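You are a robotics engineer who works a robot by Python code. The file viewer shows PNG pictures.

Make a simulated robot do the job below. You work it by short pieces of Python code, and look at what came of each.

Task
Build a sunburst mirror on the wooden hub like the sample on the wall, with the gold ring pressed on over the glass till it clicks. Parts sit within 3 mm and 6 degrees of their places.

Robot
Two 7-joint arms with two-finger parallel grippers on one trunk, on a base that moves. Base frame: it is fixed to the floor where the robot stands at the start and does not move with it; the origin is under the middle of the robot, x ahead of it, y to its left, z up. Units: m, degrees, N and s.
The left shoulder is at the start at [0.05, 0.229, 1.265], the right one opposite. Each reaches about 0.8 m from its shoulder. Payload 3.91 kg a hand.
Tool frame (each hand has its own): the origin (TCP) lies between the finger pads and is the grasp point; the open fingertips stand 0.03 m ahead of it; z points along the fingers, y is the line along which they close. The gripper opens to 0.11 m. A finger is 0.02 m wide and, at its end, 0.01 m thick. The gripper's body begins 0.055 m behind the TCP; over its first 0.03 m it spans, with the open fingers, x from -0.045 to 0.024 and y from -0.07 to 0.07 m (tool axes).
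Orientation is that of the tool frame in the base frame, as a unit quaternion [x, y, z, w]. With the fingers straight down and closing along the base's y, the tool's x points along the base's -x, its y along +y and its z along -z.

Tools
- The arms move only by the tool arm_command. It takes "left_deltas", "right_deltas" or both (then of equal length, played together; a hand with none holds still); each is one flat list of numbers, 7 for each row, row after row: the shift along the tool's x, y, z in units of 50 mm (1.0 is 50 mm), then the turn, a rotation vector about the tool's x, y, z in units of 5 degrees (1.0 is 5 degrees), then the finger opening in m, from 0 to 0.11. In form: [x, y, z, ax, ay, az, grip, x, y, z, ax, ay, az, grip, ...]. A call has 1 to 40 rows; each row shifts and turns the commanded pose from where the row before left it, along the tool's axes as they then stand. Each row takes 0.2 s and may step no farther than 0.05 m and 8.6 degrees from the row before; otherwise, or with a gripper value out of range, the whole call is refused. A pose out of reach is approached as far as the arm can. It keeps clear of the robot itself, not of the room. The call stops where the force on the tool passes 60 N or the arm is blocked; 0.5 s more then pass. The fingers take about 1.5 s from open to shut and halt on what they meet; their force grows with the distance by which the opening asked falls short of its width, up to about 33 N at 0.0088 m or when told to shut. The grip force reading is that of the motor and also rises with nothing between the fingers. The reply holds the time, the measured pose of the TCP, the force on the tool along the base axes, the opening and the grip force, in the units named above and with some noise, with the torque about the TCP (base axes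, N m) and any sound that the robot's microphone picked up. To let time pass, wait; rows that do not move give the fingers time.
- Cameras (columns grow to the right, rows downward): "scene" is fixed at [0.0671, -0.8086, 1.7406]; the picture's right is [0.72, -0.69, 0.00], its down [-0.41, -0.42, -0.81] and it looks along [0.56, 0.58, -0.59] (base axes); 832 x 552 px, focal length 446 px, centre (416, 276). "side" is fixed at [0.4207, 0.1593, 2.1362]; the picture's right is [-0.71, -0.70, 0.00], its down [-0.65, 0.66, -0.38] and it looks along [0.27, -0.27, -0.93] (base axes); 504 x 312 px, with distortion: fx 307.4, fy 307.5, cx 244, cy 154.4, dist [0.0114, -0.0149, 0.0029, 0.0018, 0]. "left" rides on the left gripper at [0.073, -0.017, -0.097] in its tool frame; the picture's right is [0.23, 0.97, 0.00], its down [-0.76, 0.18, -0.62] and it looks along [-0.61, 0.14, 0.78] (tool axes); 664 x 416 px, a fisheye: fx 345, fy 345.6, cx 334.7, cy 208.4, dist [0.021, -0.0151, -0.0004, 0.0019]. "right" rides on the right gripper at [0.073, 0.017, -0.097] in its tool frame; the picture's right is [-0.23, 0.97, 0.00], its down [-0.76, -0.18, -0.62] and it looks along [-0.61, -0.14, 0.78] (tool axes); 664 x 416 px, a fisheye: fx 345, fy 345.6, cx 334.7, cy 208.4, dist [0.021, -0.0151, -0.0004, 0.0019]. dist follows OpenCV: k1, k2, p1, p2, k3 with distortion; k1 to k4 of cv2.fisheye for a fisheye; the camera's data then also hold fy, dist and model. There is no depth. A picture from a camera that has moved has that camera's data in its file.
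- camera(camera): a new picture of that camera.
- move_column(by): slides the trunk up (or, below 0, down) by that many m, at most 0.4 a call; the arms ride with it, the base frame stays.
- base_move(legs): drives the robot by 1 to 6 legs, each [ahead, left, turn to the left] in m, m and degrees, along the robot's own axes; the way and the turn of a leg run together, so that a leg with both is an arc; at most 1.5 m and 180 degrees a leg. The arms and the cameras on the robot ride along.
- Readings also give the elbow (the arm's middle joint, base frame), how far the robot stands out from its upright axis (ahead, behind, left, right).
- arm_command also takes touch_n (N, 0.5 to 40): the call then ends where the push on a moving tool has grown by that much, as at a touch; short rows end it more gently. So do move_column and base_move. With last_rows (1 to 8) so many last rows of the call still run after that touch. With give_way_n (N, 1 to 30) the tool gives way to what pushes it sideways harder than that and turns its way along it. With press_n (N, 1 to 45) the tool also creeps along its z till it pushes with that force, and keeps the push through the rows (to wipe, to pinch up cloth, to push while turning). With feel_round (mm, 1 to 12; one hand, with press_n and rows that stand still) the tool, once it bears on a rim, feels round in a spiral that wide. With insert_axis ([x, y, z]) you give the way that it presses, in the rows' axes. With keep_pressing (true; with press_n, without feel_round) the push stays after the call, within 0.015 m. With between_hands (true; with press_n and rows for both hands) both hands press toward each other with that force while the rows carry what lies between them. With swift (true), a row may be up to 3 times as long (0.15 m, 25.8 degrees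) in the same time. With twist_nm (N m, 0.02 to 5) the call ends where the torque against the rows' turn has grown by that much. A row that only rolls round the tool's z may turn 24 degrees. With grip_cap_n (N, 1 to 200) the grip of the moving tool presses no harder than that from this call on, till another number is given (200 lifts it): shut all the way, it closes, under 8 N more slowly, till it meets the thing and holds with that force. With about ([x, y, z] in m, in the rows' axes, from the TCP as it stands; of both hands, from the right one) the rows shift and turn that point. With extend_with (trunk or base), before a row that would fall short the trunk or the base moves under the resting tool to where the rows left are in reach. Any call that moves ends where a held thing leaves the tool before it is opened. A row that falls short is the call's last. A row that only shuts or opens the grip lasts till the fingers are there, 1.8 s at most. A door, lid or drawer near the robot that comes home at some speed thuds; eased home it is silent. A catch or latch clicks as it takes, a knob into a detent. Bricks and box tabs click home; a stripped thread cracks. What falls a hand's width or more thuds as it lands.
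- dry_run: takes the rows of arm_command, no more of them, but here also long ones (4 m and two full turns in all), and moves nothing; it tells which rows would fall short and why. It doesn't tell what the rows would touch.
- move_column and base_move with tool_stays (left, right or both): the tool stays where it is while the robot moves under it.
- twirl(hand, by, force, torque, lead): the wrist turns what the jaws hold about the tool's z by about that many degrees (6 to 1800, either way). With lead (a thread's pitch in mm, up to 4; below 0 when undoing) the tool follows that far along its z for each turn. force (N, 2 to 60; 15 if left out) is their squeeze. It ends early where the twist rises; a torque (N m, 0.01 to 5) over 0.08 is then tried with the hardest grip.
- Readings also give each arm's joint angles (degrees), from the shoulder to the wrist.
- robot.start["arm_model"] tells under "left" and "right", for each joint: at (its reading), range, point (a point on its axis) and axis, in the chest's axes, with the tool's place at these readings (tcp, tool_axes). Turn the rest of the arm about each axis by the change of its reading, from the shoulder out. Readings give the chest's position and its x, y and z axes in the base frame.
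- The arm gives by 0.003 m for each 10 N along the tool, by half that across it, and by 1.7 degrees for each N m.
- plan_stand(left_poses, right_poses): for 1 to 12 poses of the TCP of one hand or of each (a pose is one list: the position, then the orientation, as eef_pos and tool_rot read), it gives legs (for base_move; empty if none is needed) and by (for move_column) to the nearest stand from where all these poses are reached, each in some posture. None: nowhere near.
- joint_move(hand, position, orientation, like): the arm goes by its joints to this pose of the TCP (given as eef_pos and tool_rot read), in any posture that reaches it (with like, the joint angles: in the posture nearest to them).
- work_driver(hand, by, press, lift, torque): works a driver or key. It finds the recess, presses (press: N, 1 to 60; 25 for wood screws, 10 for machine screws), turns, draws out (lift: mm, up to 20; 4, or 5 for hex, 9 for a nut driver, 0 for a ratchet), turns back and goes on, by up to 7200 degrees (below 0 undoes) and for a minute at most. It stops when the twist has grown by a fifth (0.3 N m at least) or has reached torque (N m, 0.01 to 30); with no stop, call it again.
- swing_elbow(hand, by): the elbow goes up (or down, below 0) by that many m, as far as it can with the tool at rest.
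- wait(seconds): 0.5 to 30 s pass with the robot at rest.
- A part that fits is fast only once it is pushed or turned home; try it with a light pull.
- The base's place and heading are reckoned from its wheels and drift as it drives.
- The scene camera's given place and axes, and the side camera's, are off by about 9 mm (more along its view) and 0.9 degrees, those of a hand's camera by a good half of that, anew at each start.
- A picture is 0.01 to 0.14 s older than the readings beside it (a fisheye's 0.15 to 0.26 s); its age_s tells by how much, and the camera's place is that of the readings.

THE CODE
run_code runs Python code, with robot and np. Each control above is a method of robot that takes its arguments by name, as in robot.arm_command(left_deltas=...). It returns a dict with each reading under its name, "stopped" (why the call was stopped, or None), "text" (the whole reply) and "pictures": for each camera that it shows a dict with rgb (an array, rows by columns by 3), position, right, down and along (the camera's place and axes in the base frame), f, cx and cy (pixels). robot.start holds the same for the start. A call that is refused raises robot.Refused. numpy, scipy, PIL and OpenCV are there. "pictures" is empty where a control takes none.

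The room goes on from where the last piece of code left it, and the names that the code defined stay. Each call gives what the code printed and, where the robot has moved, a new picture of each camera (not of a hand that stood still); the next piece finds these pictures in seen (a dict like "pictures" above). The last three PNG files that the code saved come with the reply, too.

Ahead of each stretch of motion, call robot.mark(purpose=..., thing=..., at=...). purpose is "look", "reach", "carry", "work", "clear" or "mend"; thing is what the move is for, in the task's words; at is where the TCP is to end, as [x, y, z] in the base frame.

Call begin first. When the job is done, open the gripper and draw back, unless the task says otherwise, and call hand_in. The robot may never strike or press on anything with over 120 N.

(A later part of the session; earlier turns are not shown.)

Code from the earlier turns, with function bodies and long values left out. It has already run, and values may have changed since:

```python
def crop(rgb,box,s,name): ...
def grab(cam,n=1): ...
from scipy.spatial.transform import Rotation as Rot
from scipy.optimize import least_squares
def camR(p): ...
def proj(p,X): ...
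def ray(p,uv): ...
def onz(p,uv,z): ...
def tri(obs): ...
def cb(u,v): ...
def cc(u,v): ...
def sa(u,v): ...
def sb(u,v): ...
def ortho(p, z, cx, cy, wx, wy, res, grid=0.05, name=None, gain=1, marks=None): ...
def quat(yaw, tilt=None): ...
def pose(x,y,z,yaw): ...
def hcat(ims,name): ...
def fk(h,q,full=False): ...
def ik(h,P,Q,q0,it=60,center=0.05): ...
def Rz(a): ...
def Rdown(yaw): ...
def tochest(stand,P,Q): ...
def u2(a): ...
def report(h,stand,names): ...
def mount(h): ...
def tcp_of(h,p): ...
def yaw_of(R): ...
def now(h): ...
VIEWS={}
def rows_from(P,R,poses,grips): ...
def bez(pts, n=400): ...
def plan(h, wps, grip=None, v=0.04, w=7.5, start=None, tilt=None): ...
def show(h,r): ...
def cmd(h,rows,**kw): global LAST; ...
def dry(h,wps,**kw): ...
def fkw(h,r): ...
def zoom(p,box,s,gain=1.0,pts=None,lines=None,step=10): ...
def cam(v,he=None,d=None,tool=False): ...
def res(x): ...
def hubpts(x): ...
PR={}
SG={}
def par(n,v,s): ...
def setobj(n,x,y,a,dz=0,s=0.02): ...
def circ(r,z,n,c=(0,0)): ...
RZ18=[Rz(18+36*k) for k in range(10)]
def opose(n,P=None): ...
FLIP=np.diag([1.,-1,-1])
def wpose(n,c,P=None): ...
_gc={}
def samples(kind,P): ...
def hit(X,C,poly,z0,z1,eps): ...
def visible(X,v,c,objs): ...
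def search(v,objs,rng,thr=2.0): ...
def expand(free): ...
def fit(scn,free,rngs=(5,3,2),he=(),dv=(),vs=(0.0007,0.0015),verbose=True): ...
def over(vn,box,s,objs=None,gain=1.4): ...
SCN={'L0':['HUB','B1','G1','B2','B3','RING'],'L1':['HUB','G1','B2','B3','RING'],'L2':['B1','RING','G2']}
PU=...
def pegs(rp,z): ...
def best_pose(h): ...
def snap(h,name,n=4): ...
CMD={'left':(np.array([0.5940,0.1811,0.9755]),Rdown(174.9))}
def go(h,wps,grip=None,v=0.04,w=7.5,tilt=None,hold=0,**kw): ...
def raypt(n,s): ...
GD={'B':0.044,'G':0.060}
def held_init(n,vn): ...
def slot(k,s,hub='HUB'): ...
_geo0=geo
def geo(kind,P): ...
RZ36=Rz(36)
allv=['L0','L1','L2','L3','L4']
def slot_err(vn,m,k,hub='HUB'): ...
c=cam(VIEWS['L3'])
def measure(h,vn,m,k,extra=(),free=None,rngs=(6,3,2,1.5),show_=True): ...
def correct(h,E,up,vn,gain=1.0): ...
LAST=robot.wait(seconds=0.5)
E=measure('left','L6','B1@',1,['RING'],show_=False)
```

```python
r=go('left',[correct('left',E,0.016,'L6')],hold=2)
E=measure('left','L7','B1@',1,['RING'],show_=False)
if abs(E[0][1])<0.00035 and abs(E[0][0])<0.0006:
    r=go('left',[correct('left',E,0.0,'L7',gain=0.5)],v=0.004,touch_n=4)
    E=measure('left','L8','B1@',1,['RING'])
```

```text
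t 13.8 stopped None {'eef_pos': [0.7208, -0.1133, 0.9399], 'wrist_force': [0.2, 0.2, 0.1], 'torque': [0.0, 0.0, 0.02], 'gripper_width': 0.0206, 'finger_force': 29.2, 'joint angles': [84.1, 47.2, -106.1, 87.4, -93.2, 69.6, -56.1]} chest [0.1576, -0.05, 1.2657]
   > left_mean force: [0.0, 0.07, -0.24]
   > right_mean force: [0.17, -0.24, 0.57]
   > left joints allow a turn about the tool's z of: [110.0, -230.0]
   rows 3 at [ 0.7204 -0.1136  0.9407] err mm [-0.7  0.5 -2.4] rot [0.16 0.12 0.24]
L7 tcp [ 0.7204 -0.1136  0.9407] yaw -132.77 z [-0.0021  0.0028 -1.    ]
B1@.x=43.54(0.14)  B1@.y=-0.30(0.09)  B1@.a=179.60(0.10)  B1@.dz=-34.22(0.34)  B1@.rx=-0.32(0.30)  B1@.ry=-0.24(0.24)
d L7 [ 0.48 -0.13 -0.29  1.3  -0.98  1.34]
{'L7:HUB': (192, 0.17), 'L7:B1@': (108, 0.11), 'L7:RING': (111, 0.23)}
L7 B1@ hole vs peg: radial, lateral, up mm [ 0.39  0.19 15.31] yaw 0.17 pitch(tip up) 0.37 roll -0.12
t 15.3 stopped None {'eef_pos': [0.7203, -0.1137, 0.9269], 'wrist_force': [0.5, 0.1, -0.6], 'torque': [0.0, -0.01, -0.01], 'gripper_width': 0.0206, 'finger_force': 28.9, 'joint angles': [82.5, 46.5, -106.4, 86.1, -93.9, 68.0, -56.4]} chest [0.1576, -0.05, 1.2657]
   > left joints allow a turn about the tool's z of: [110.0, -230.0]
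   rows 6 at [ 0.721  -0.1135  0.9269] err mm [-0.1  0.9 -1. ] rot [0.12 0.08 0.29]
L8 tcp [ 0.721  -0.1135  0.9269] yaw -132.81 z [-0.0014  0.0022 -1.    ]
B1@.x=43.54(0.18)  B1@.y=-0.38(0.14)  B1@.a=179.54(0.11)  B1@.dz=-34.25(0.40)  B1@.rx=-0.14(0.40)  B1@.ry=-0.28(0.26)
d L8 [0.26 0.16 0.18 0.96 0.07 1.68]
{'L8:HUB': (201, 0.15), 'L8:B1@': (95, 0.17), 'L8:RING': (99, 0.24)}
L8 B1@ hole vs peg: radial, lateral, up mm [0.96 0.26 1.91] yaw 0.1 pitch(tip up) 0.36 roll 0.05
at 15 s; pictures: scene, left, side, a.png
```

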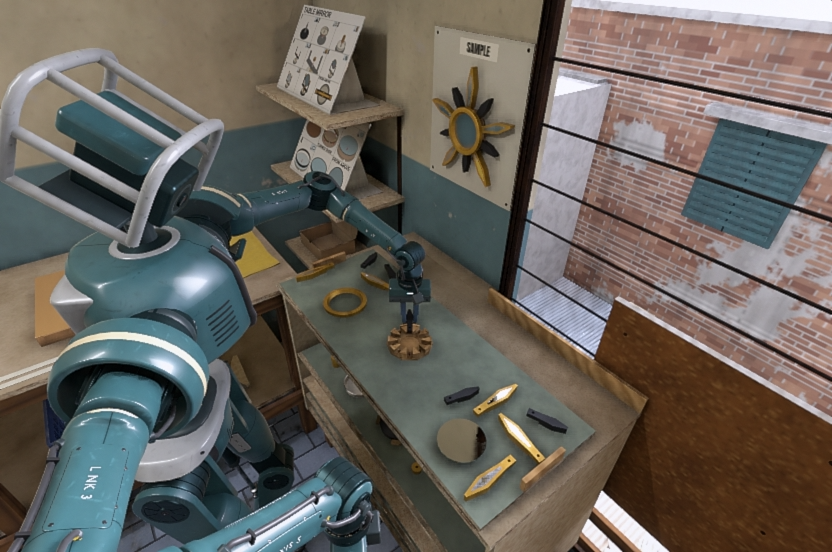

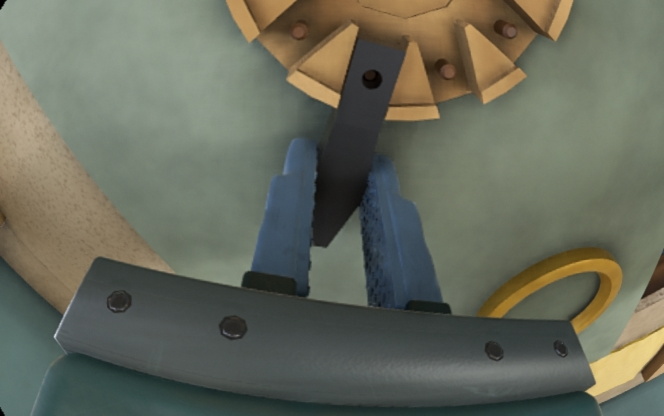

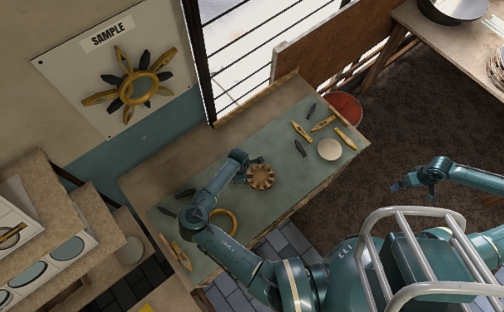

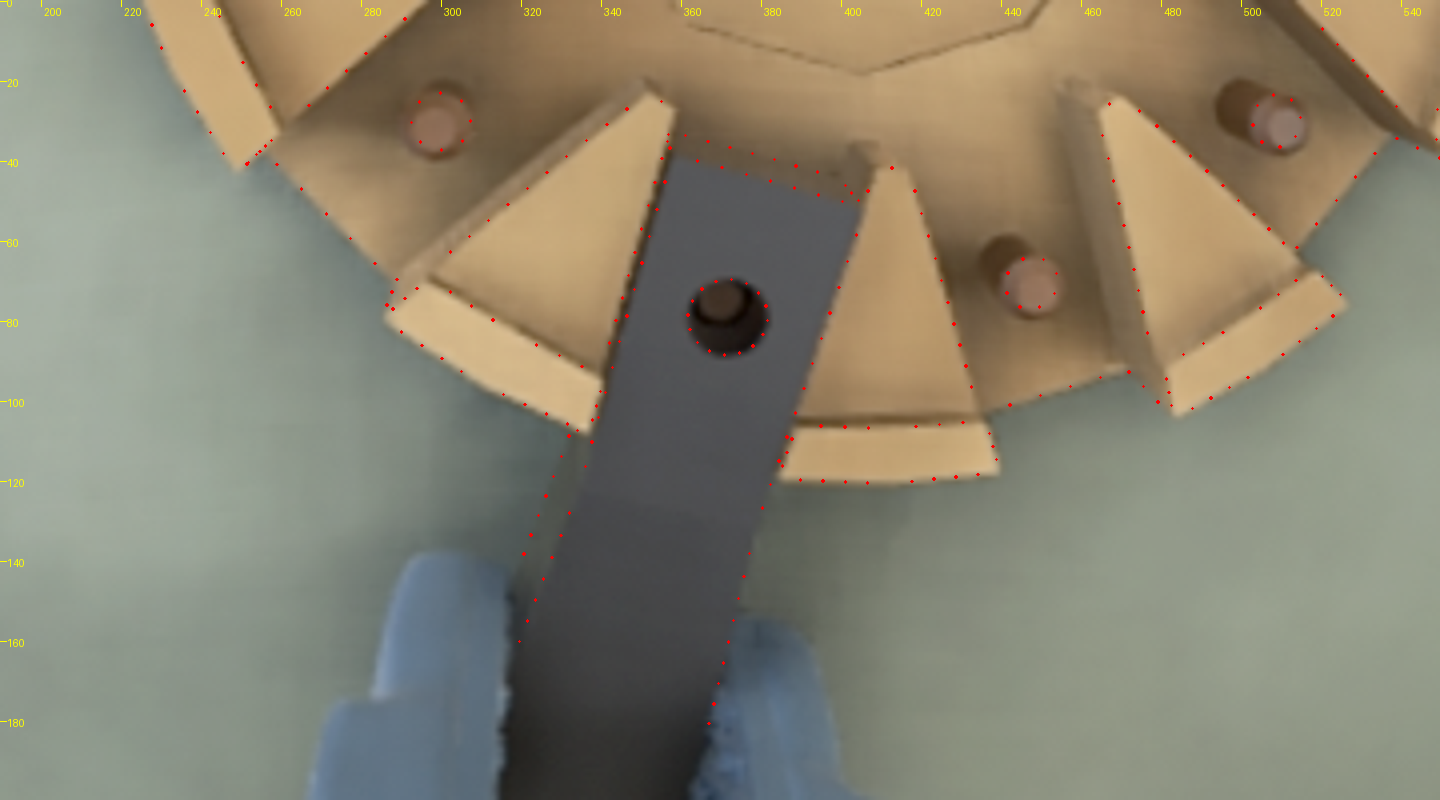

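```python
r=go('left',[correct('left',E,-0.0012,'L8',gain=0.5)],v=0.002,touch_n=3,hold=2)
E=measure('left','L9','B1@',1,['RING'])
```

```text
t 16.7 stopped stopped in row 5 (left hand): the force on the tool changed by as much as was asked; the commanded pose now lies on the row's line, as far along as the tool got {'eef_pos': [0.7196, -0.1141, 0.9246], 'wrist_force': [0.1, -0.5, 0.3], 'torque': [-0.02, -0.01, -0.04], 'gripper_width': 0.0206, 'finger_force': 29.5, 'joint angles': [82.3, 46.3, -106.3, 85.9, -93.9, 68.0, -56.4]} chest [0.1576, -0.05, 1.2656]
   > left joints allow a turn about the tool's z of: [110.0, -230.0]
   > stopped in row 5 (left hand): the force on the tool changed by as much as was asked; the commanded pose now lies on the row's line, as far along as the tool got
   rows 6 at [ 0.72   -0.1144  0.9254] err mm [-0.9  0.5  0.6] rot [0.09 0.11 0.33]
L9 tcp [ 0.72   -0.1144  0.9254] yaw -132.81 z [-0.0019  0.0015 -1.    ]
B1@.x=43.45(0.23)  B1@.y=-0.42(0.17)  B1@.a=179.51(0.13)  B1@.dz=-34.36(0.52)  B1@.rx=-0.15(0.44)  B1@.ry=-0.29(0.32)
d L9 [ 1.31  0.05 -0.44  1.11  0.05  1.65]
{'L9:HUB': (215, 0.15), 'L9:B1@': (72, 0.14), 'L9:RING': (98, 0.21)}
L9 B1@ hole vs peg: radial, lateral, up mm [ 0.35 -0.39 -0.27] yaw 0.06 pitch(tip up) 0.32 roll 0.03
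at 17 s; pictures: scene, side, a.png
```

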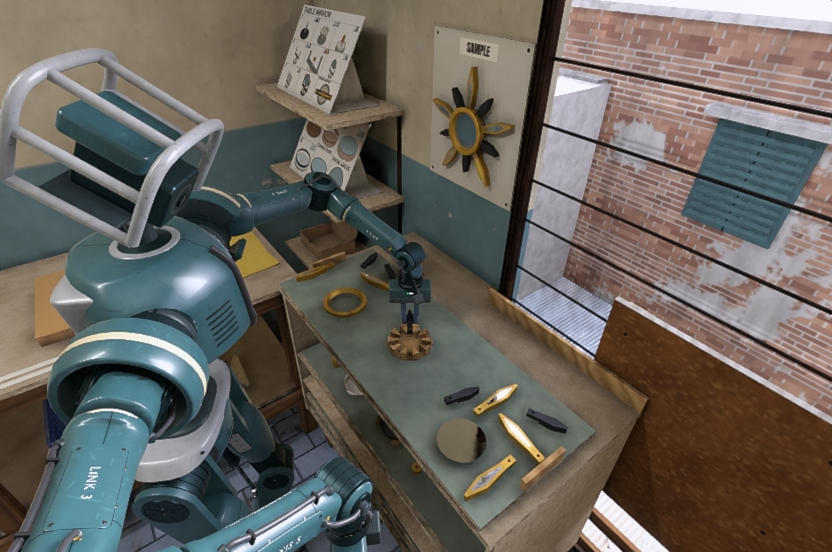

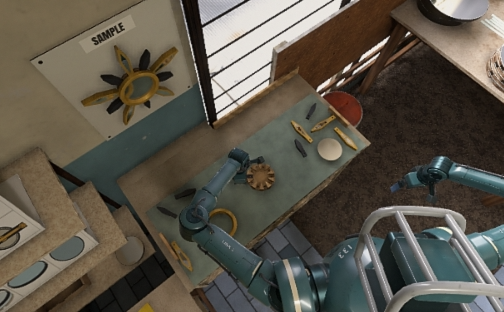

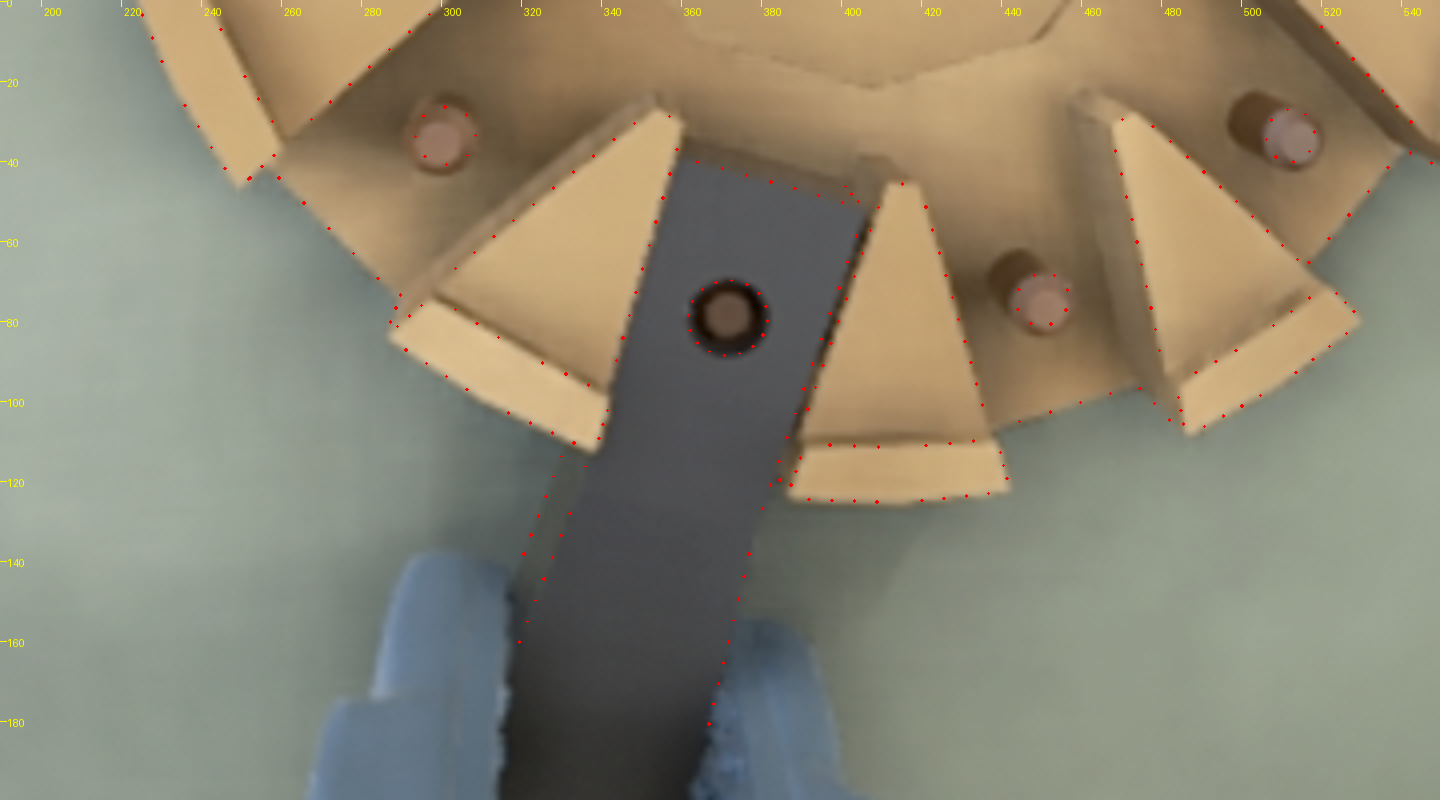

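```python
GD['G']=0.050
def release(h,thing,g=0.042):
    P=CMD[h][0]; robot.mark(purpose='clear',thing=thing,at=[float(P[0]),float(P[1]),0.975]); cmd(h,[0,0,0,0,0,0,g])
TH={'B':'black ray','G':'gold ray'}
def reach(h,n,vn,extra=(),g=0.044,via=(),zup=0.98,z=None,gd=None):
    xy=raypt(n,GD[n[0]] if gd is None else gd); a=np.degrees(PR[n+'.a'])+180; P=CMD[h][0]; z=PR['zt']+0.035 if z is None else z
    wps=[(P[0],P[1],zup,None),*via,(*xy,zup,a),(*xy,z,a)] if z<zup-0.005 else [(P[0],P[1],zup,None),*via,(*xy,z,a)]
    robot.mark(purpose='reach',thing=TH[n[0]],at=[*xy,PR['zt']+0.035])
    r=go(h,wps,grip=g,hold=1,v=0.035)
    snap(h,vn); SCN[vn]=[n,*extra]; fit({vn:SCN[vn]},[],rngs=(10,6,3,2),dv=[vn],vs=(0.002,0.003))
    over(vn,(130,0,600,320) if h=='left' else (70,0,540,320),3).save('a.png')
    return held_init(n,vn)
xy=raypt('G1',0.05); xs,a=slot(2,0.05); P=CMD['left'][0]
r=dry('left',[(P[0],P[1],0.98,None),(*xy,0.98,278.6),(*xy,0.925,278.6),(*xy,0.98,278.6),(*xs,0.98,a+180),(*xs,0.925,a+180)])
if 'every row is in reach' in r['text']:
    release('left','black ray')
    m=reach('left','G1','L10',['B2','B3','RING'])
```

```text
9 every row is in reach
t 17.5 stopped None {'eef_pos': [0.7196, -0.114, 0.9245], 'wrist_force': [0.3, 0.1, -1.0], 'torque': [0.0, -0.03, 0.01], 'gripper_width': 0.0416, 'finger_force': 0.0, 'joint angles': [82.3, 46.3, -106.3, 85.9, -94.0, 68.0, -56.4]} chest [0.1577, -0.05, 1.2657]
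   > left_mean force: [0.01, 0.01, 0.32]
   > right_mean force: [0.12, 0.0, -0.01]
   > left joints allow a turn about the tool's z of: [110.0, -230.0]
t 20.1 stopped None {'eef_pos': [0.7694, 0.08, 0.9263], 'wrist_force': [-0.1, -0.4, -1.1], 'torque': [0.0, -0.02, 0.03], 'gripper_width': 0.0444, 'finger_force': 0.1, 'joint angles': [80.9, 72.5, -106.7, 88.5, -92.0, 64.5, -29.3]} chest [0.1586, -0.0501, 1.2681]
   > left joints allow a turn about the tool's z of: [140.0, -200.0]
   rows 12 at [0.7694 0.0793 0.9261] err mm [ 3.4 -1.3  0.3] rot [-0.21  0.14  0.01]
L10 tcp [0.7694 0.0793 0.9261] yaw -81.44 z [-0.0024 -0.0036 -1.    ]

d L10 [ 0.87  0.38  1.83 -0.78  1.67  3.25]
{'L10:G1': (133, 0.25), 'L10:B3': (132, 0.15), 'L10:RING': (149, 0.32)}
in hand [ 48.29  -4.07 -37.3 ] 179.81
at 20 s; pictures: scene, left, side, a.png
```

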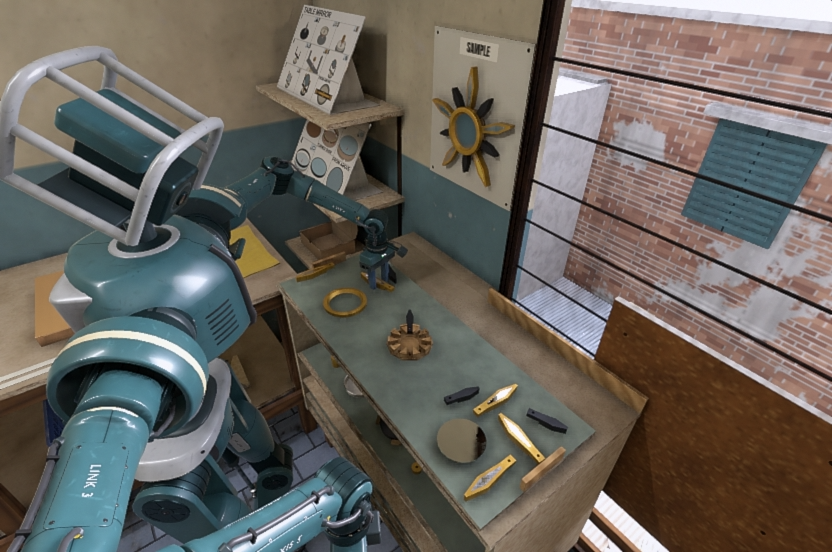

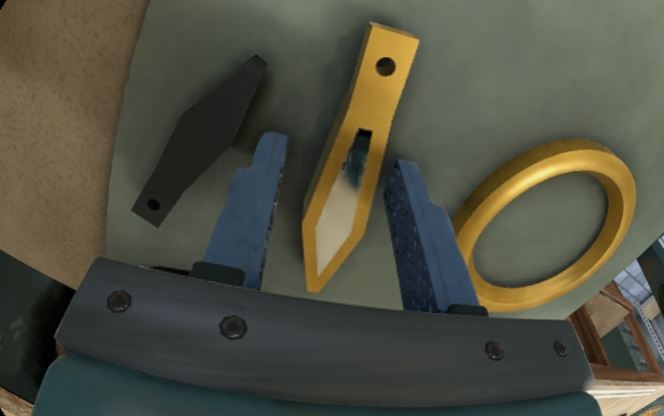

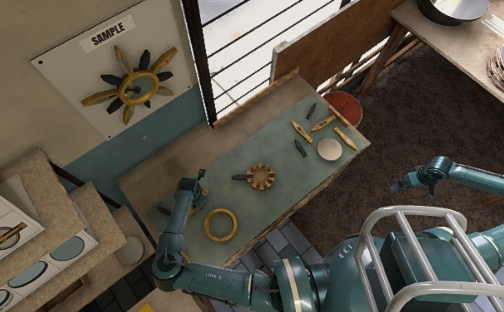

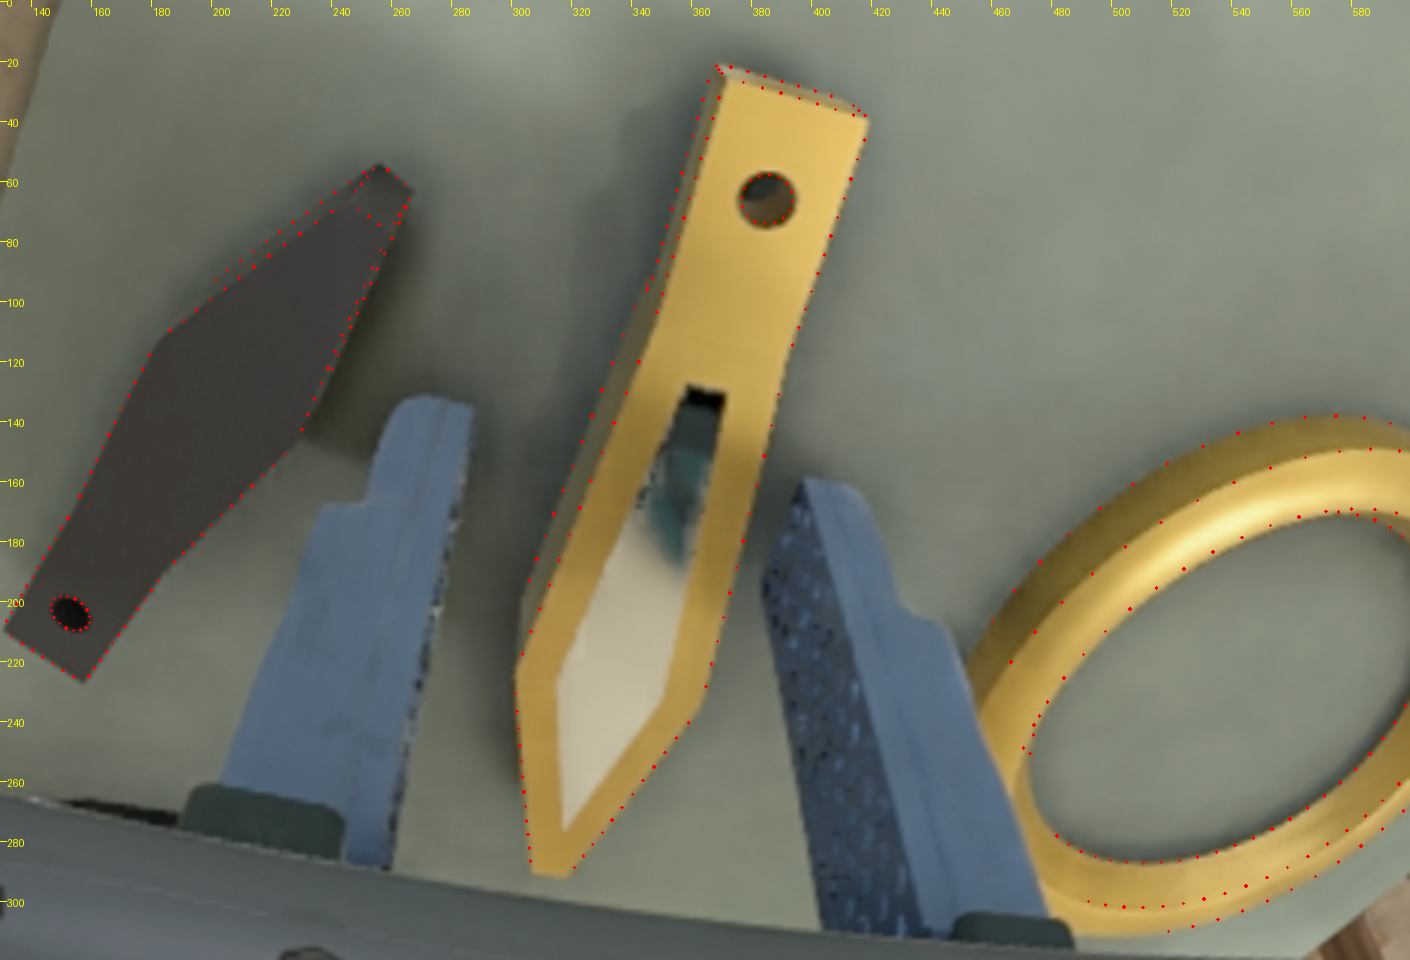

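```python
allv=['L0','L1','L2','L3','L6','L9','L10']
fit({v:SCN[v] for v in allv},['HUB','B1','G1','B2','B3','G2','RING.x','RING.y','zt','B.*','G.*','R.*','H.*','B1@.*'],rngs=(3,2,1.5),he=['left'],dv=allv)
m=held_init('G1','L10')
def go(h,wps,grip=None,v=0.04,w=7.5,tilt=None,hold=0,then=None,**kw):
    rows,end=plan(h,wps,grip,v,w,start=CMD[h],tilt=tilt)
    rows+=[0,0,0,0,0,0,rows[-1]]*hold
    if then is not None: rows+=[0,0,0,0,0,0,then]
    r=cmd(h,rows,**kw); P,R=best_pose(h); CMD[h]=end
    if r['stopped']: CMD[h]=(np.r_[end[0][:2],P[2]],end[1]) if np.linalg.norm((P-end[0])[:2])<0.004 else (P,R)
    print('   rows',len(rows)//7,'at',P,'err mm',((P-end[0])*1000).round(1),'rot',np.degrees(Rot.from_matrix(R@end[1].T).as_rotvec()).round(2)); return r
def grasp(h,m,gd=None,dz=-0.035):
    P,R=CMD[h]; gd=GD[m[0]] if gd is None else gd; ea=(np.degrees(PR[m+'.a']))%360-180
    q=np.array([PR[m+'.x'],PR[m+'.y']])+gd*u2(np.degrees(PR[m+'.a'])); ez=PR[m+'.dz']-dz
    if abs(q[1])>0.001 or abs(q[0])>0.003 or abs(ea)>1 or abs(ez)>0.0025:
        d=R@FLIP@np.array([q[0],q[1],ez*0.8]); r=go(h,[(*(P+d),yaw_of(R)+ea)],then=0.010); x=gd; z=dz
    else: r=cmd(h,[0,0,0,0,0,0,0.010]); x=PR[m+'.x']; z=PR[m+'.dz']+0.0007
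    setobj(m,x,-0.0002,179.8,z,s=0.003); SG[m+'.dz']=0.002; SG[m+'.rx']=0.01; SG[m+'.ry']=0.015
    return 0.017<r[h+'_gripper_width']<0.03
def carry(h,m,k,vn,extra=(),via=(),up=0.021,zup=0.98):
    xy,a=slot(k,PR[m+'.x']); P=CMD[h][0]; z0=PR['zt']-PR[m+'.dz']
    robot.mark(purpose='carry',thing=TH[m[0]],at=[*xy,z0])
    go(h,[(P[0],P[1],zup,None),*via,(*xy,zup,a+180),(*xy,z0+up,a+180)],hold=3,v=0.035)
    return measure(h,vn,m,k,extra,rngs=(12,8,4,2,1.5))
CMD['left']=(CMD['left'][0]+[0.0015,-0.0007,0],CMD['left'][1])
if grasp('left',m): E=carry('left',m,2,'L11',['RING'])
```

```text
HUB.x=660.04(0.42)  HUB.y=-178.02(0.36)  HUB.a=10.71(0.09)  B1.x=566.73(0.41)  B1.y=180.91(0.43)  B1.a=-6.14(0.11)  G1.x=772.79(0.39)  G1.y=30.99(0.39)  G1.a=98.44(0.10)  B2.x=795.38(0.54)  B2.y=183.59(0.56)  B2.a=19.23(0.23)  B3.x=842.61(0.48)  B3.y=120.82(0.50)  B3.a=-112.21(0.11)  G2.x=708.20(0.57)  G2.y=254.26(0.55)  G2.a=172.76(0.17)  RING.x=637.46(0.34)  RING.y=78.09(0.34)  zt=890.77(0.51)  B.a=11.99(0.07)  B.w0=7.97(0.03)  B.b=17.95(0.48)  B.c=48.22(0.26)  B.w1=11.02(0.05)  B.d=77.85(0.20)  B.w2=2.97(0.07)  B.t0=11.81(0.16)  B.t1=17.72(0.11)  B.rh=3.23(0.03)  G.a=12.05(0.09)  G.w0=8.09(0.04)  G.b=17.95(0.53)  G.c=74.36(0.36)  G.w1=14.15(0.06)  G.d=120.11(0.31)  G.w2=3.05(0.09)  G.t0=11.86(0.19)  G.t1=17.78(0.08)  G.rh=3.23(0.05)  R.ro=64.09(0.09)  R.rm=52.76(0.10)  R.ri=46.93(0.08)  R.hi=7.98(0.08)  R.h=10.81(0.08)  H.rt=30.88(0.10)  H.sw=8.34(0.02)  H.ro=57.98(0.10)  H.ri=52.85(0.10)  H.hl=2.98(0.08)  H.hf=12.34(0.15)  H.hb=18.33(0.21)  H.rb=58.68(0.17)  H.rp=44.21(0.10)  H.pr=2.49(0.04)  H.hp=4.15(0.16)  H.rf=58.92(0.12)  B1@.x=43.71(0.28)  B1@.y=-0.22(0.20)  B1@.a=179.59(0.12)  B1@.dz=-33.90(0.50)  B1@.rx=-0.34(0.29)  B1@.ry=-0.08(0.23)
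HE left [ 1.5  -3.18  4.02 -8.94 -8.4  -7.06] [0.28 0.23 0.41 0.73 0.81 1.48]
d L0 [ 0.25 -0.4  -0.41 -0.35  0.04  0.13]
d L1 [-1.15 -0.24  0.62 -0.44  1.37 -2.24]
d L2 [ 0.48  0.03 -1.32  0.14  0.24  0.44]
d L3 [-0.19  0.36  0.82  0.81 -0.07 -0.  ]
d L6 [-0.38 -0.15 -0.77  0.07 -1.02  0.03]
d L9 [ 0.76  0.16 -0.49  0.44 -0.36  0.52]
d L10 [0.22 0.23 1.57 0.12 1.17 1.34]
{'L0:HUB': (429, 0.22), 'L0:B1': (107, 0.11), 'L0:G1': (153, 0.14), 'L0:B2': (148, 0.18), 'L0:B3': (136, 0.14), 'L0:RING': (189, 0.19), 'L1:HUB': (581, 0.19), 'L1:G1': (150, 0.15), 'L1:B2': (150, 0.07), 'L1:B3': (150, 0.07), 'L1:RING': (130, 0.17), 'L2:B1': (132, 0.14), 'L2:RING': (145, 0.19), 'L2:G2': (51, 0.1), 'L3:B1': (135, 0.15), 'L3:RING': (112, 0.22), 'L3:G2': (61, 0.07), 'L6:HUB': (178, 0.14), 'L6:B1@': (109, 0.12), 'L6:RING': (110, 0.17), 'L9:HUB': (215, 0.12), 'L9:B1@': (72, 0.14), 'L9:RING': (98, 0.16), 'L10:G1': (132, 0.11), 'L10:B3': (126, 0.13), 'L10:RING': (147, 0.23)}
in hand [ 48.34  -3.98 -37.03] 179.8
t 21.0 stopped None {'eef_pos': [0.7659, 0.0809, 0.9246], 'wrist_force': [0.5, -0.2, -0.2], 'torque': [0.01, 0.01, -0.02], 'gripper_width': 0.0234, 'finger_force': 33.2, 'joint angles': [80.7, 73.1, -106.7, 89.6, -92.5, 64.3, -28.8]} chest [0.1586, -0.0502, 1.2681]
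   > left joints allow a turn about the tool's z of: [140.0, -200.0]
   rows 2 at [0.7653 0.0801 0.9249] err mm [ 1.8 -0.9  0.7] rot [-0.19  0.14  0.15]
t 23.5 stopped None {'eef_pos': [0.6716, -0.0835, 0.9472], 'wrist_force': [-0.2, -0.2, -0.4], 'torque': [0.0, -0.02, 0.01], 'gripper_width': 0.0234, 'finger_force': 33.0, 'joint angles': [83.6, 55.2, -105.4, 103.1, -98.5, 70.7, -12.3]} chest [0.1583, -0.0493, 1.2669]
   > left_mean force: [0.18, -0.13, -0.37]
   > right_mean force: [0.04, 0.0, -0.15]
   > left joints allow a turn about the tool's z of: [160.0, -180.0]
   rows 12 at [ 0.6715 -0.0831  0.9481] err mm [-0.5  1.5  1.3] rot [-0.07  0.13 -0.1 ]
L11 tcp [ 0.6715 -0.0831  0.9481] yaw -97.39 z [-0.0022 -0.0012 -1.    ]
G1@.x=50.22(0.10)  G1@.y=-0.02(0.08)  G1@.a=179.90(0.11)  G1@.dz=-33.51(0.31)  G1@.rx=-0.41(0.25)  G1@.ry=-0.19(0.24)
d L11 [-0.64  0.01 -1.57  0.56 -0.08  0.71]
{'L11:HUB': (149, 0.13), 'L11:G1@': (105, 0.09), 'L11:RING': (9, 0.17)}
L11 G1@ hole vs peg: radial, lateral, up mm [ 1.09  1.53 22.26] yaw -0.16 pitch(tip up) 0.14 roll -0.29
at 24 s; pictures: scene, left, side, a.png
```

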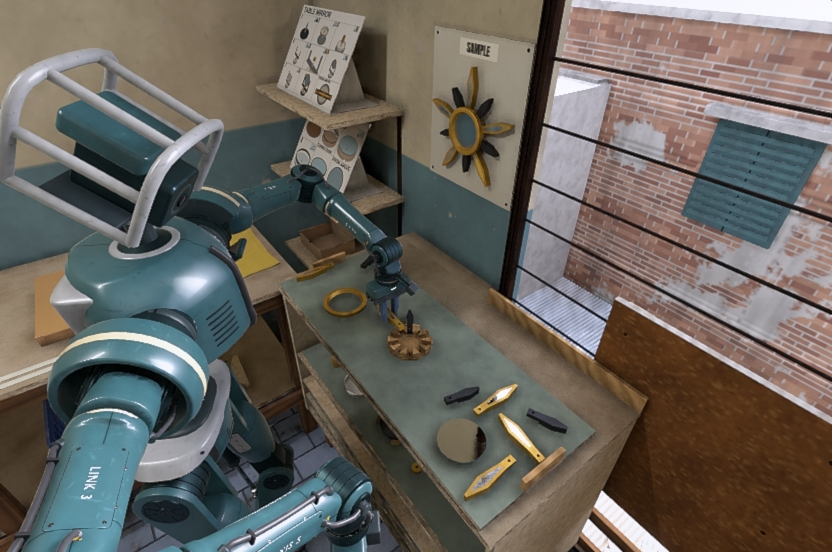

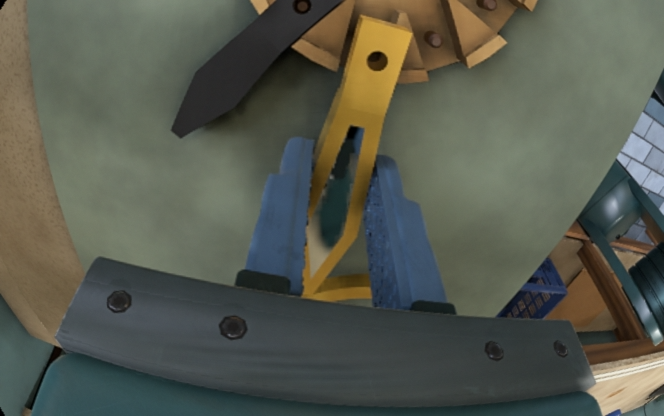

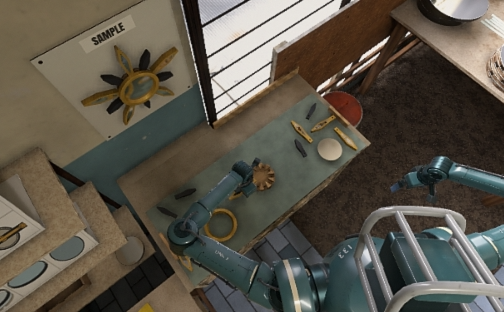

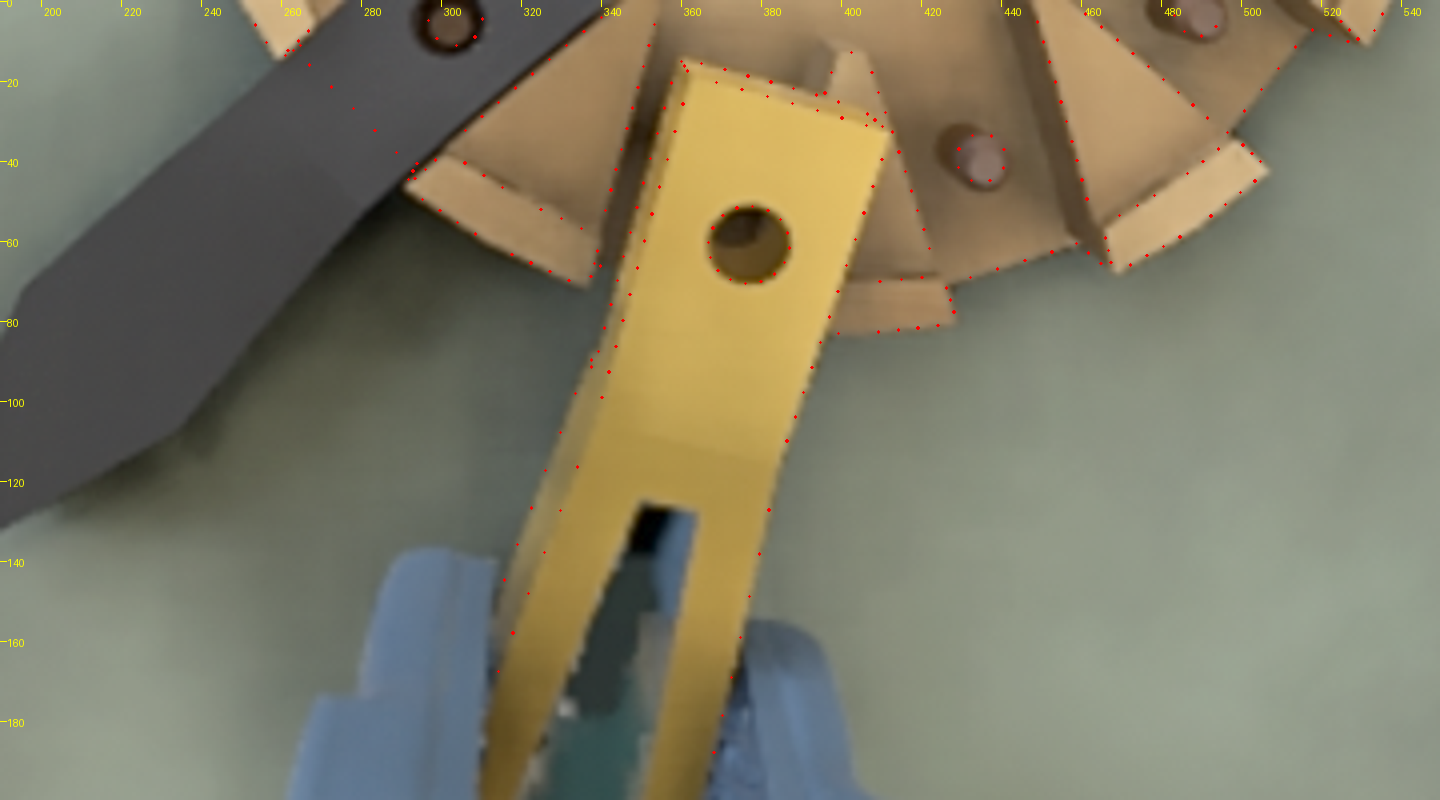

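```python
PLACED={}
def placed(n,k):
    xy,a=slot(k,0); m=n+'p'; setobj(m,*xy,a,s=0.0005); SG[m+'.a']=0.02; PLACED[k]=m
def nb(k): return [PLACED[j%10] for j in (k-2,k-1,k+1,k+2) if j%10 in PLACED]
placed('B1',1)
NV={'left':12,'right':1}
def nv(h):
    NV[h]+=1; return h[0].upper()+str(NV[h]-1)
def measure(h,vn,m,k,extra=(),free=None,rngs=(6,3,2,1.5),show_=True,verbose=True):
    snap(h,vn); SCN[vn]=['HUB',m,*nb(k),*extra]
    fit({vn:SCN[vn]},[m+'.*',*nb(k)] if free is None else free,rngs=rngs,dv=[vn],vs=(0.0015,0.0015),verbose=verbose)
    if show_: over(vn,(190,0,550,200) if h=='left' else (120,0,480,200),4).save('a.png')
    return (*slot_err(vn,m,k),vn)
def correct(h,E,up,gain=1.0):
    e,ea,Rs,tb,vn=E; P,R=CMD[h]; c=cam(VIEWS[vn]); ea=ea if abs(ea)>0.3 else 0
    arm=tb-c['P']; d=-Rs@np.array([e[0],e[1],0])*gain+(arm-Rz(-ea*gain)@arm); d[2]=up-e[2]
    return (*(P+d),yaw_of(R)-ea*gain)
def seat(h,m,k,E,extra=()):
    for i in range(3):
        if abs(E[0][1])<0.0004 and abs(E[0][0])<0.0008 and abs(E[1])<0.8: break
        go(h,[correct(h,E,0.0168,gain=0.8)],hold=2); E=measure(h,nv(h),m,k,extra,verbose=False)
    if not(abs(E[0][1])<0.0005 and abs(E[0][0])<0.001): print('NOT ALIGNED'); return E
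    go(h,[correct(h,E,E[0][2]-0.001,gain=0.7),correct(h,E,-0.003,gain=0.7)],v=0.004,touch_n=3,hold=2)
    return measure(h,nv(h),m,k,extra)
E=seat('left',m,2,(*E,'L11'))
```

```text
t 24.2 stopped None {'eef_pos': [0.6728, -0.0843, 0.9417], 'wrist_force': [-1.0, 0.0, -0.1], 'torque': [-0.01, 0.03, 0.02], 'gripper_width': 0.0234, 'finger_force': 33.4, 'joint angles': [83.0, 54.7, -105.6, 102.2, -98.8, 70.1, -12.5]} chest [0.1582, -0.0493, 1.2669]
   > left_mean force: [-0.13, 0.11, 0.1]
   > right_mean force: [0.1, -0.08, -0.07]
   > left joints allow a turn about the tool's z of: [160.0, -180.0]
   rows 3 at [ 0.6725 -0.0841  0.9428] err mm [-0.6  1.5  1.4] rot [-0.03  0.14 -0.06]
L12 tcp [ 0.6725 -0.0841  0.9428] yaw -97.35 z [-0.0024 -0.0005 -1.    ]
L12 G1@ hole vs peg: radial, lateral, up mm [ 0.05  0.05 16.84] yaw -0.16 pitch(tip up) 0.15 roll -0.17
t 25.7 stopped stopped in row 5 (left hand): the force on the tool changed by as much as was asked; the commanded pose now lies on the row's line, as far along as the tool got {'eef_pos': [0.6734, -0.085, 0.9324], 'wrist_force': [0.2, -0.3, 0.1], 'torque': [0.01, -0.03, 0.03], 'gripper_width': 0.0234, 'finger_force': 33.0, 'joint angles': [81.8, 54.2, -105.7, 101.1, -99.4, 69.1, -12.6]} chest [0.1582, -0.0492, 1.2669]
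   > left joints allow a turn about the tool's z of: [160.0, -180.0]
   > stopped in row 5 (left hand): the force on the tool changed by as much as was asked; the commanded pose now lies on the row's line, as far along as the tool got
   rows 9 at [ 0.6736 -0.0841  0.933 ] err mm [ 0.5  1.5 11.6] rot [-0.06  0.14  0.03]
L13 tcp [ 0.6736 -0.0841  0.933 ] yaw -97.26 z [-0.0025 -0.0011 -1.    ]
G1@.x=50.29(0.10)  G1@.y=-0.09(0.11)  G1@.a=179.86(0.11)  G1@.dz=-32.49(0.31)  G1@.rx=-0.27(0.30)  G1@.ry=0.74(0.24)  B1p.x=690.30(0.08)  B1p.y=-145.55(0.08)  B1p.a=46.84(0.10)
d L13 [-1.23 -0.24 -1.57  0.16  0.37  2.55]
{'L13:HUB': (154, 0.15), 'L13:G1@': (92, 0.07), 'L13:B1p': (98, 0.22)}
L13 G1@ hole vs peg: radial, lateral, up mm [ 0.03 -0.35  8.27] yaw 0.03 pitch(tip up) -0.81 roll -0.11
at 26 s; pictures: scene, left, side, a.png
```

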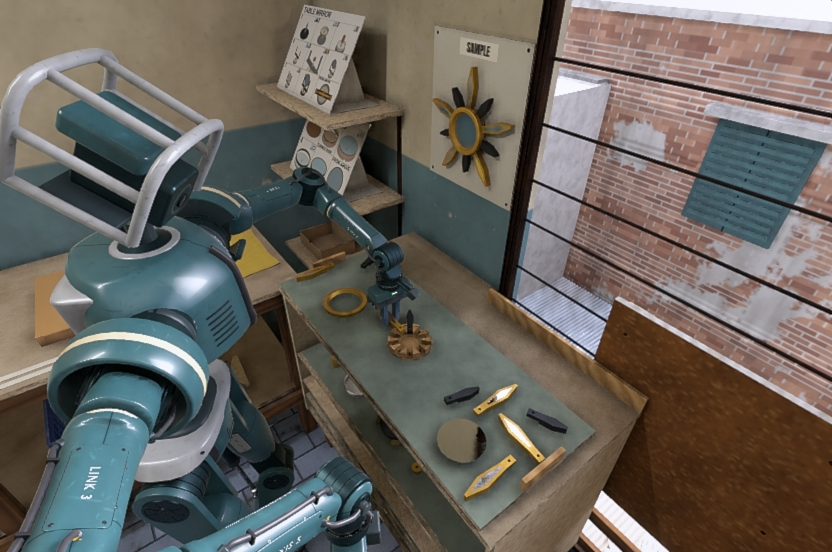

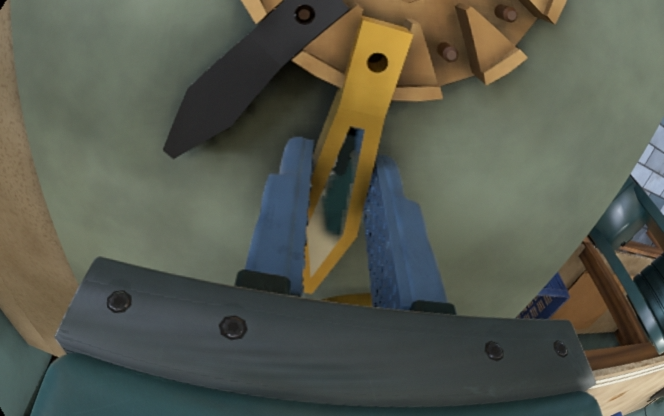

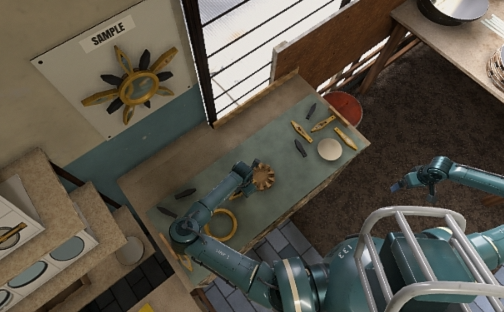

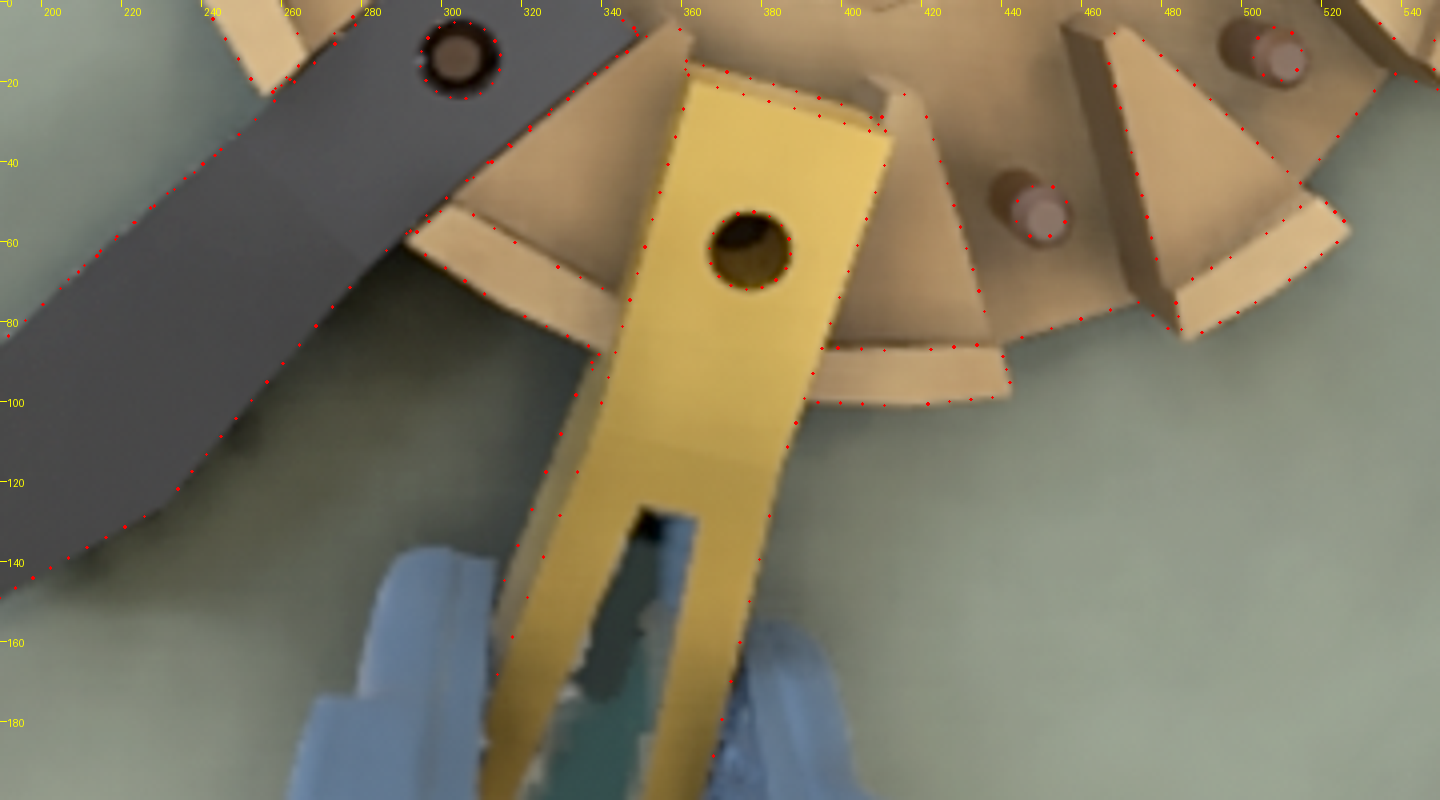

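```python
obs={'L9':[(299.3,35.2),(449.8,76.2),(512.7,35.0),(371.2,78)],'L13':[(303.8,14),(450.6,54.3),(510.8,14.5)],'L5':[(304.6,27),(438.3,64),(493.8,26.8)],'L1':list(PU)}
t,R=opose('HUB')
def pegsall(rp,z): return np.array([[*(rp*u2(36*k)),z] for k in range(10)])@R.T+t
fit({'L5':SCN['L5']},[],rngs=(2,1.5),dv=['L5'],vs=(0.0015,0.0015),verbose=False)
def rs(x):
    o=[]
    for vn,U in obs.items():
        Q=proj(cam(VIEWS[vn]),pegsall(*x))
        for u in U: o.append(Q[np.argmin(np.linalg.norm(Q-u,axis=1))]-u)
    return np.ravel(o)
o=least_squares(rs,[0.0445,0.015],x_scale=1e-3); print(o.x*1000,o.fun.round(1),np.sqrt(np.diag(np.linalg.inv(o.jac.T@o.jac)))*400)
def pegpts(vn):
    X=[]
    for q in pegsall(*o.x):
        X+=[q+[*(0.0018*u2(a)),0] for a in range(0,360,30)]+[np.r_[q[:2]+0.0028*u2(a),PR['zt']+0.006] for a in range(0,360,30)]
    return proj(cam(VIEWS[vn]),np.array(X))
hcat([zoom(VIEWS['L9'],b,12,1.5,pts=pegpts('L9')) for b in [(280,15,320,55),(352,58,392,98),(428,55,468,95),(488,12,528,52)]],'a.png')
```

```text
[44.9542 13.5923] [ 0.1 -0.4  0.4 -0.2  0.1 -0.5 -0.1 -0.8  0.  -0.1 -0.6 -0.3 -1.1 -0.3 -0.  -0.1  0.1 -0.6  0.7 -0.7  0.4 -0.8 -0.  -0.4  1.5 -0.4  0.6  0.5  0.2  0.8  0.4
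  2.  -0.4  1.7 -0.1 -0.3 -0.1 -0.1  0.4 -0.3] [0.0518 0.1181]
at 26 s; pictures: a.png
```

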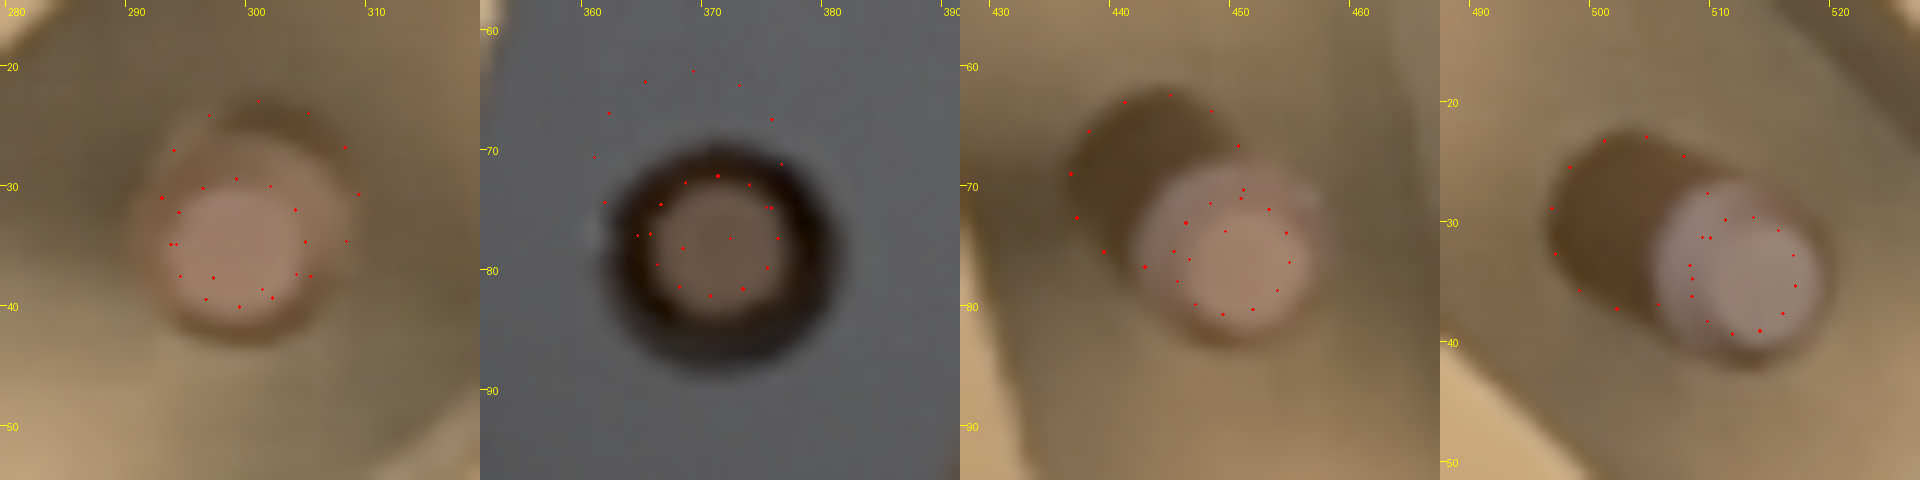

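```python
PR['H.rp']=0.045; PR['H.hp']=0.0035; PR['H.pr']=0.0018
placed('B1',1)
fit({'L13':SCN['L13']},[m+'.*','B1p'],rngs=(2,1.5),dv=['L13'],vs=(0.0015,0.0015))
E=(*slot_err('L13',m,2),'L13')
go('left',[correct('left',E,E[0][2]-0.0003),correct('left',E,-0.002)],v=0.003,touch_n=4,hold=2)
E=measure('left',nv('left'),m,2)
```

```text
G1@.x=50.29(0.10)  G1@.y=-0.09(0.11)  G1@.a=179.86(0.11)  G1@.dz=-32.49(0.31)  G1@.rx=-0.27(0.30)  G1@.ry=0.74(0.24)  B1p.x=690.33(0.08)  B1p.y=-145.54(0.08)  B1p.a=46.86(0.10)
d L13 [-1.23 -0.23 -1.56  0.19  0.37  2.58]
{'L13:HUB': (155, 0.14), 'L13:G1@': (92, 0.07), 'L13:B1p': (98, 0.24)}
L13 G1@ hole vs peg: radial, lateral, up mm [-0.75 -0.36  8.29] yaw 0.03 pitch(tip up) -0.81 roll -0.11
t 27.3 stopped stopped in row 5 (left hand): the force on the tool changed by as much as was asked; the commanded pose now lies on the row's line, as far along as the tool got {'eef_pos': [0.672, -0.0851, 0.9282], 'wrist_force': [0.1, 0.9, 0.1], 'torque': [-0.03, 0.06, 0.0], 'gripper_width': 0.0235, 'finger_force': 33.1, 'joint angles': [81.3, 54.2, -105.7, 101.2, -99.8, 68.5, -12.5]} chest [0.1581, -0.0493, 1.2669]
   > left joints allow a turn about the tool's z of: [160.0, -180.0]
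   > stopped in row 5 (left hand): the force on the tool changed by as much as was asked; the commanded pose now lies on the row's line, as far along as the tool got
   rows 8 at [ 0.6721 -0.0847  0.9295] err mm [-0.8  0.1  6.7] rot [-0.37  0.14 -0.04]
L14 tcp [ 0.6721 -0.0847  0.9295] yaw -97.33 z [-0.0024 -0.0064 -1.    ]
G1@.x=50.24(0.11)  G1@.y=-0.16(0.10)  G1@.a=179.75(0.12)  G1@.dz=-29.80(0.32)  G1@.rx=-0.37(0.28)  G1@.ry=3.27(0.24)  B1p.x=690.87(0.06)  B1p.y=-145.80(0.06)  B1p.a=46.80(0.08)
d L14 [-0.16  0.35 -1.58  0.25  0.31  0.21]
{'L14:HUB': (167, 0.15), 'L14:G1@': (101, 0.13), 'L14:B1p': (89, 0.13)}
L14 G1@ hole vs peg: radial, lateral, up mm [-0.62  0.35  7.68] yaw -0.28 pitch(tip up) -3.64 roll -0.26
at 27 s; pictures: scene, left, side, a.png
```

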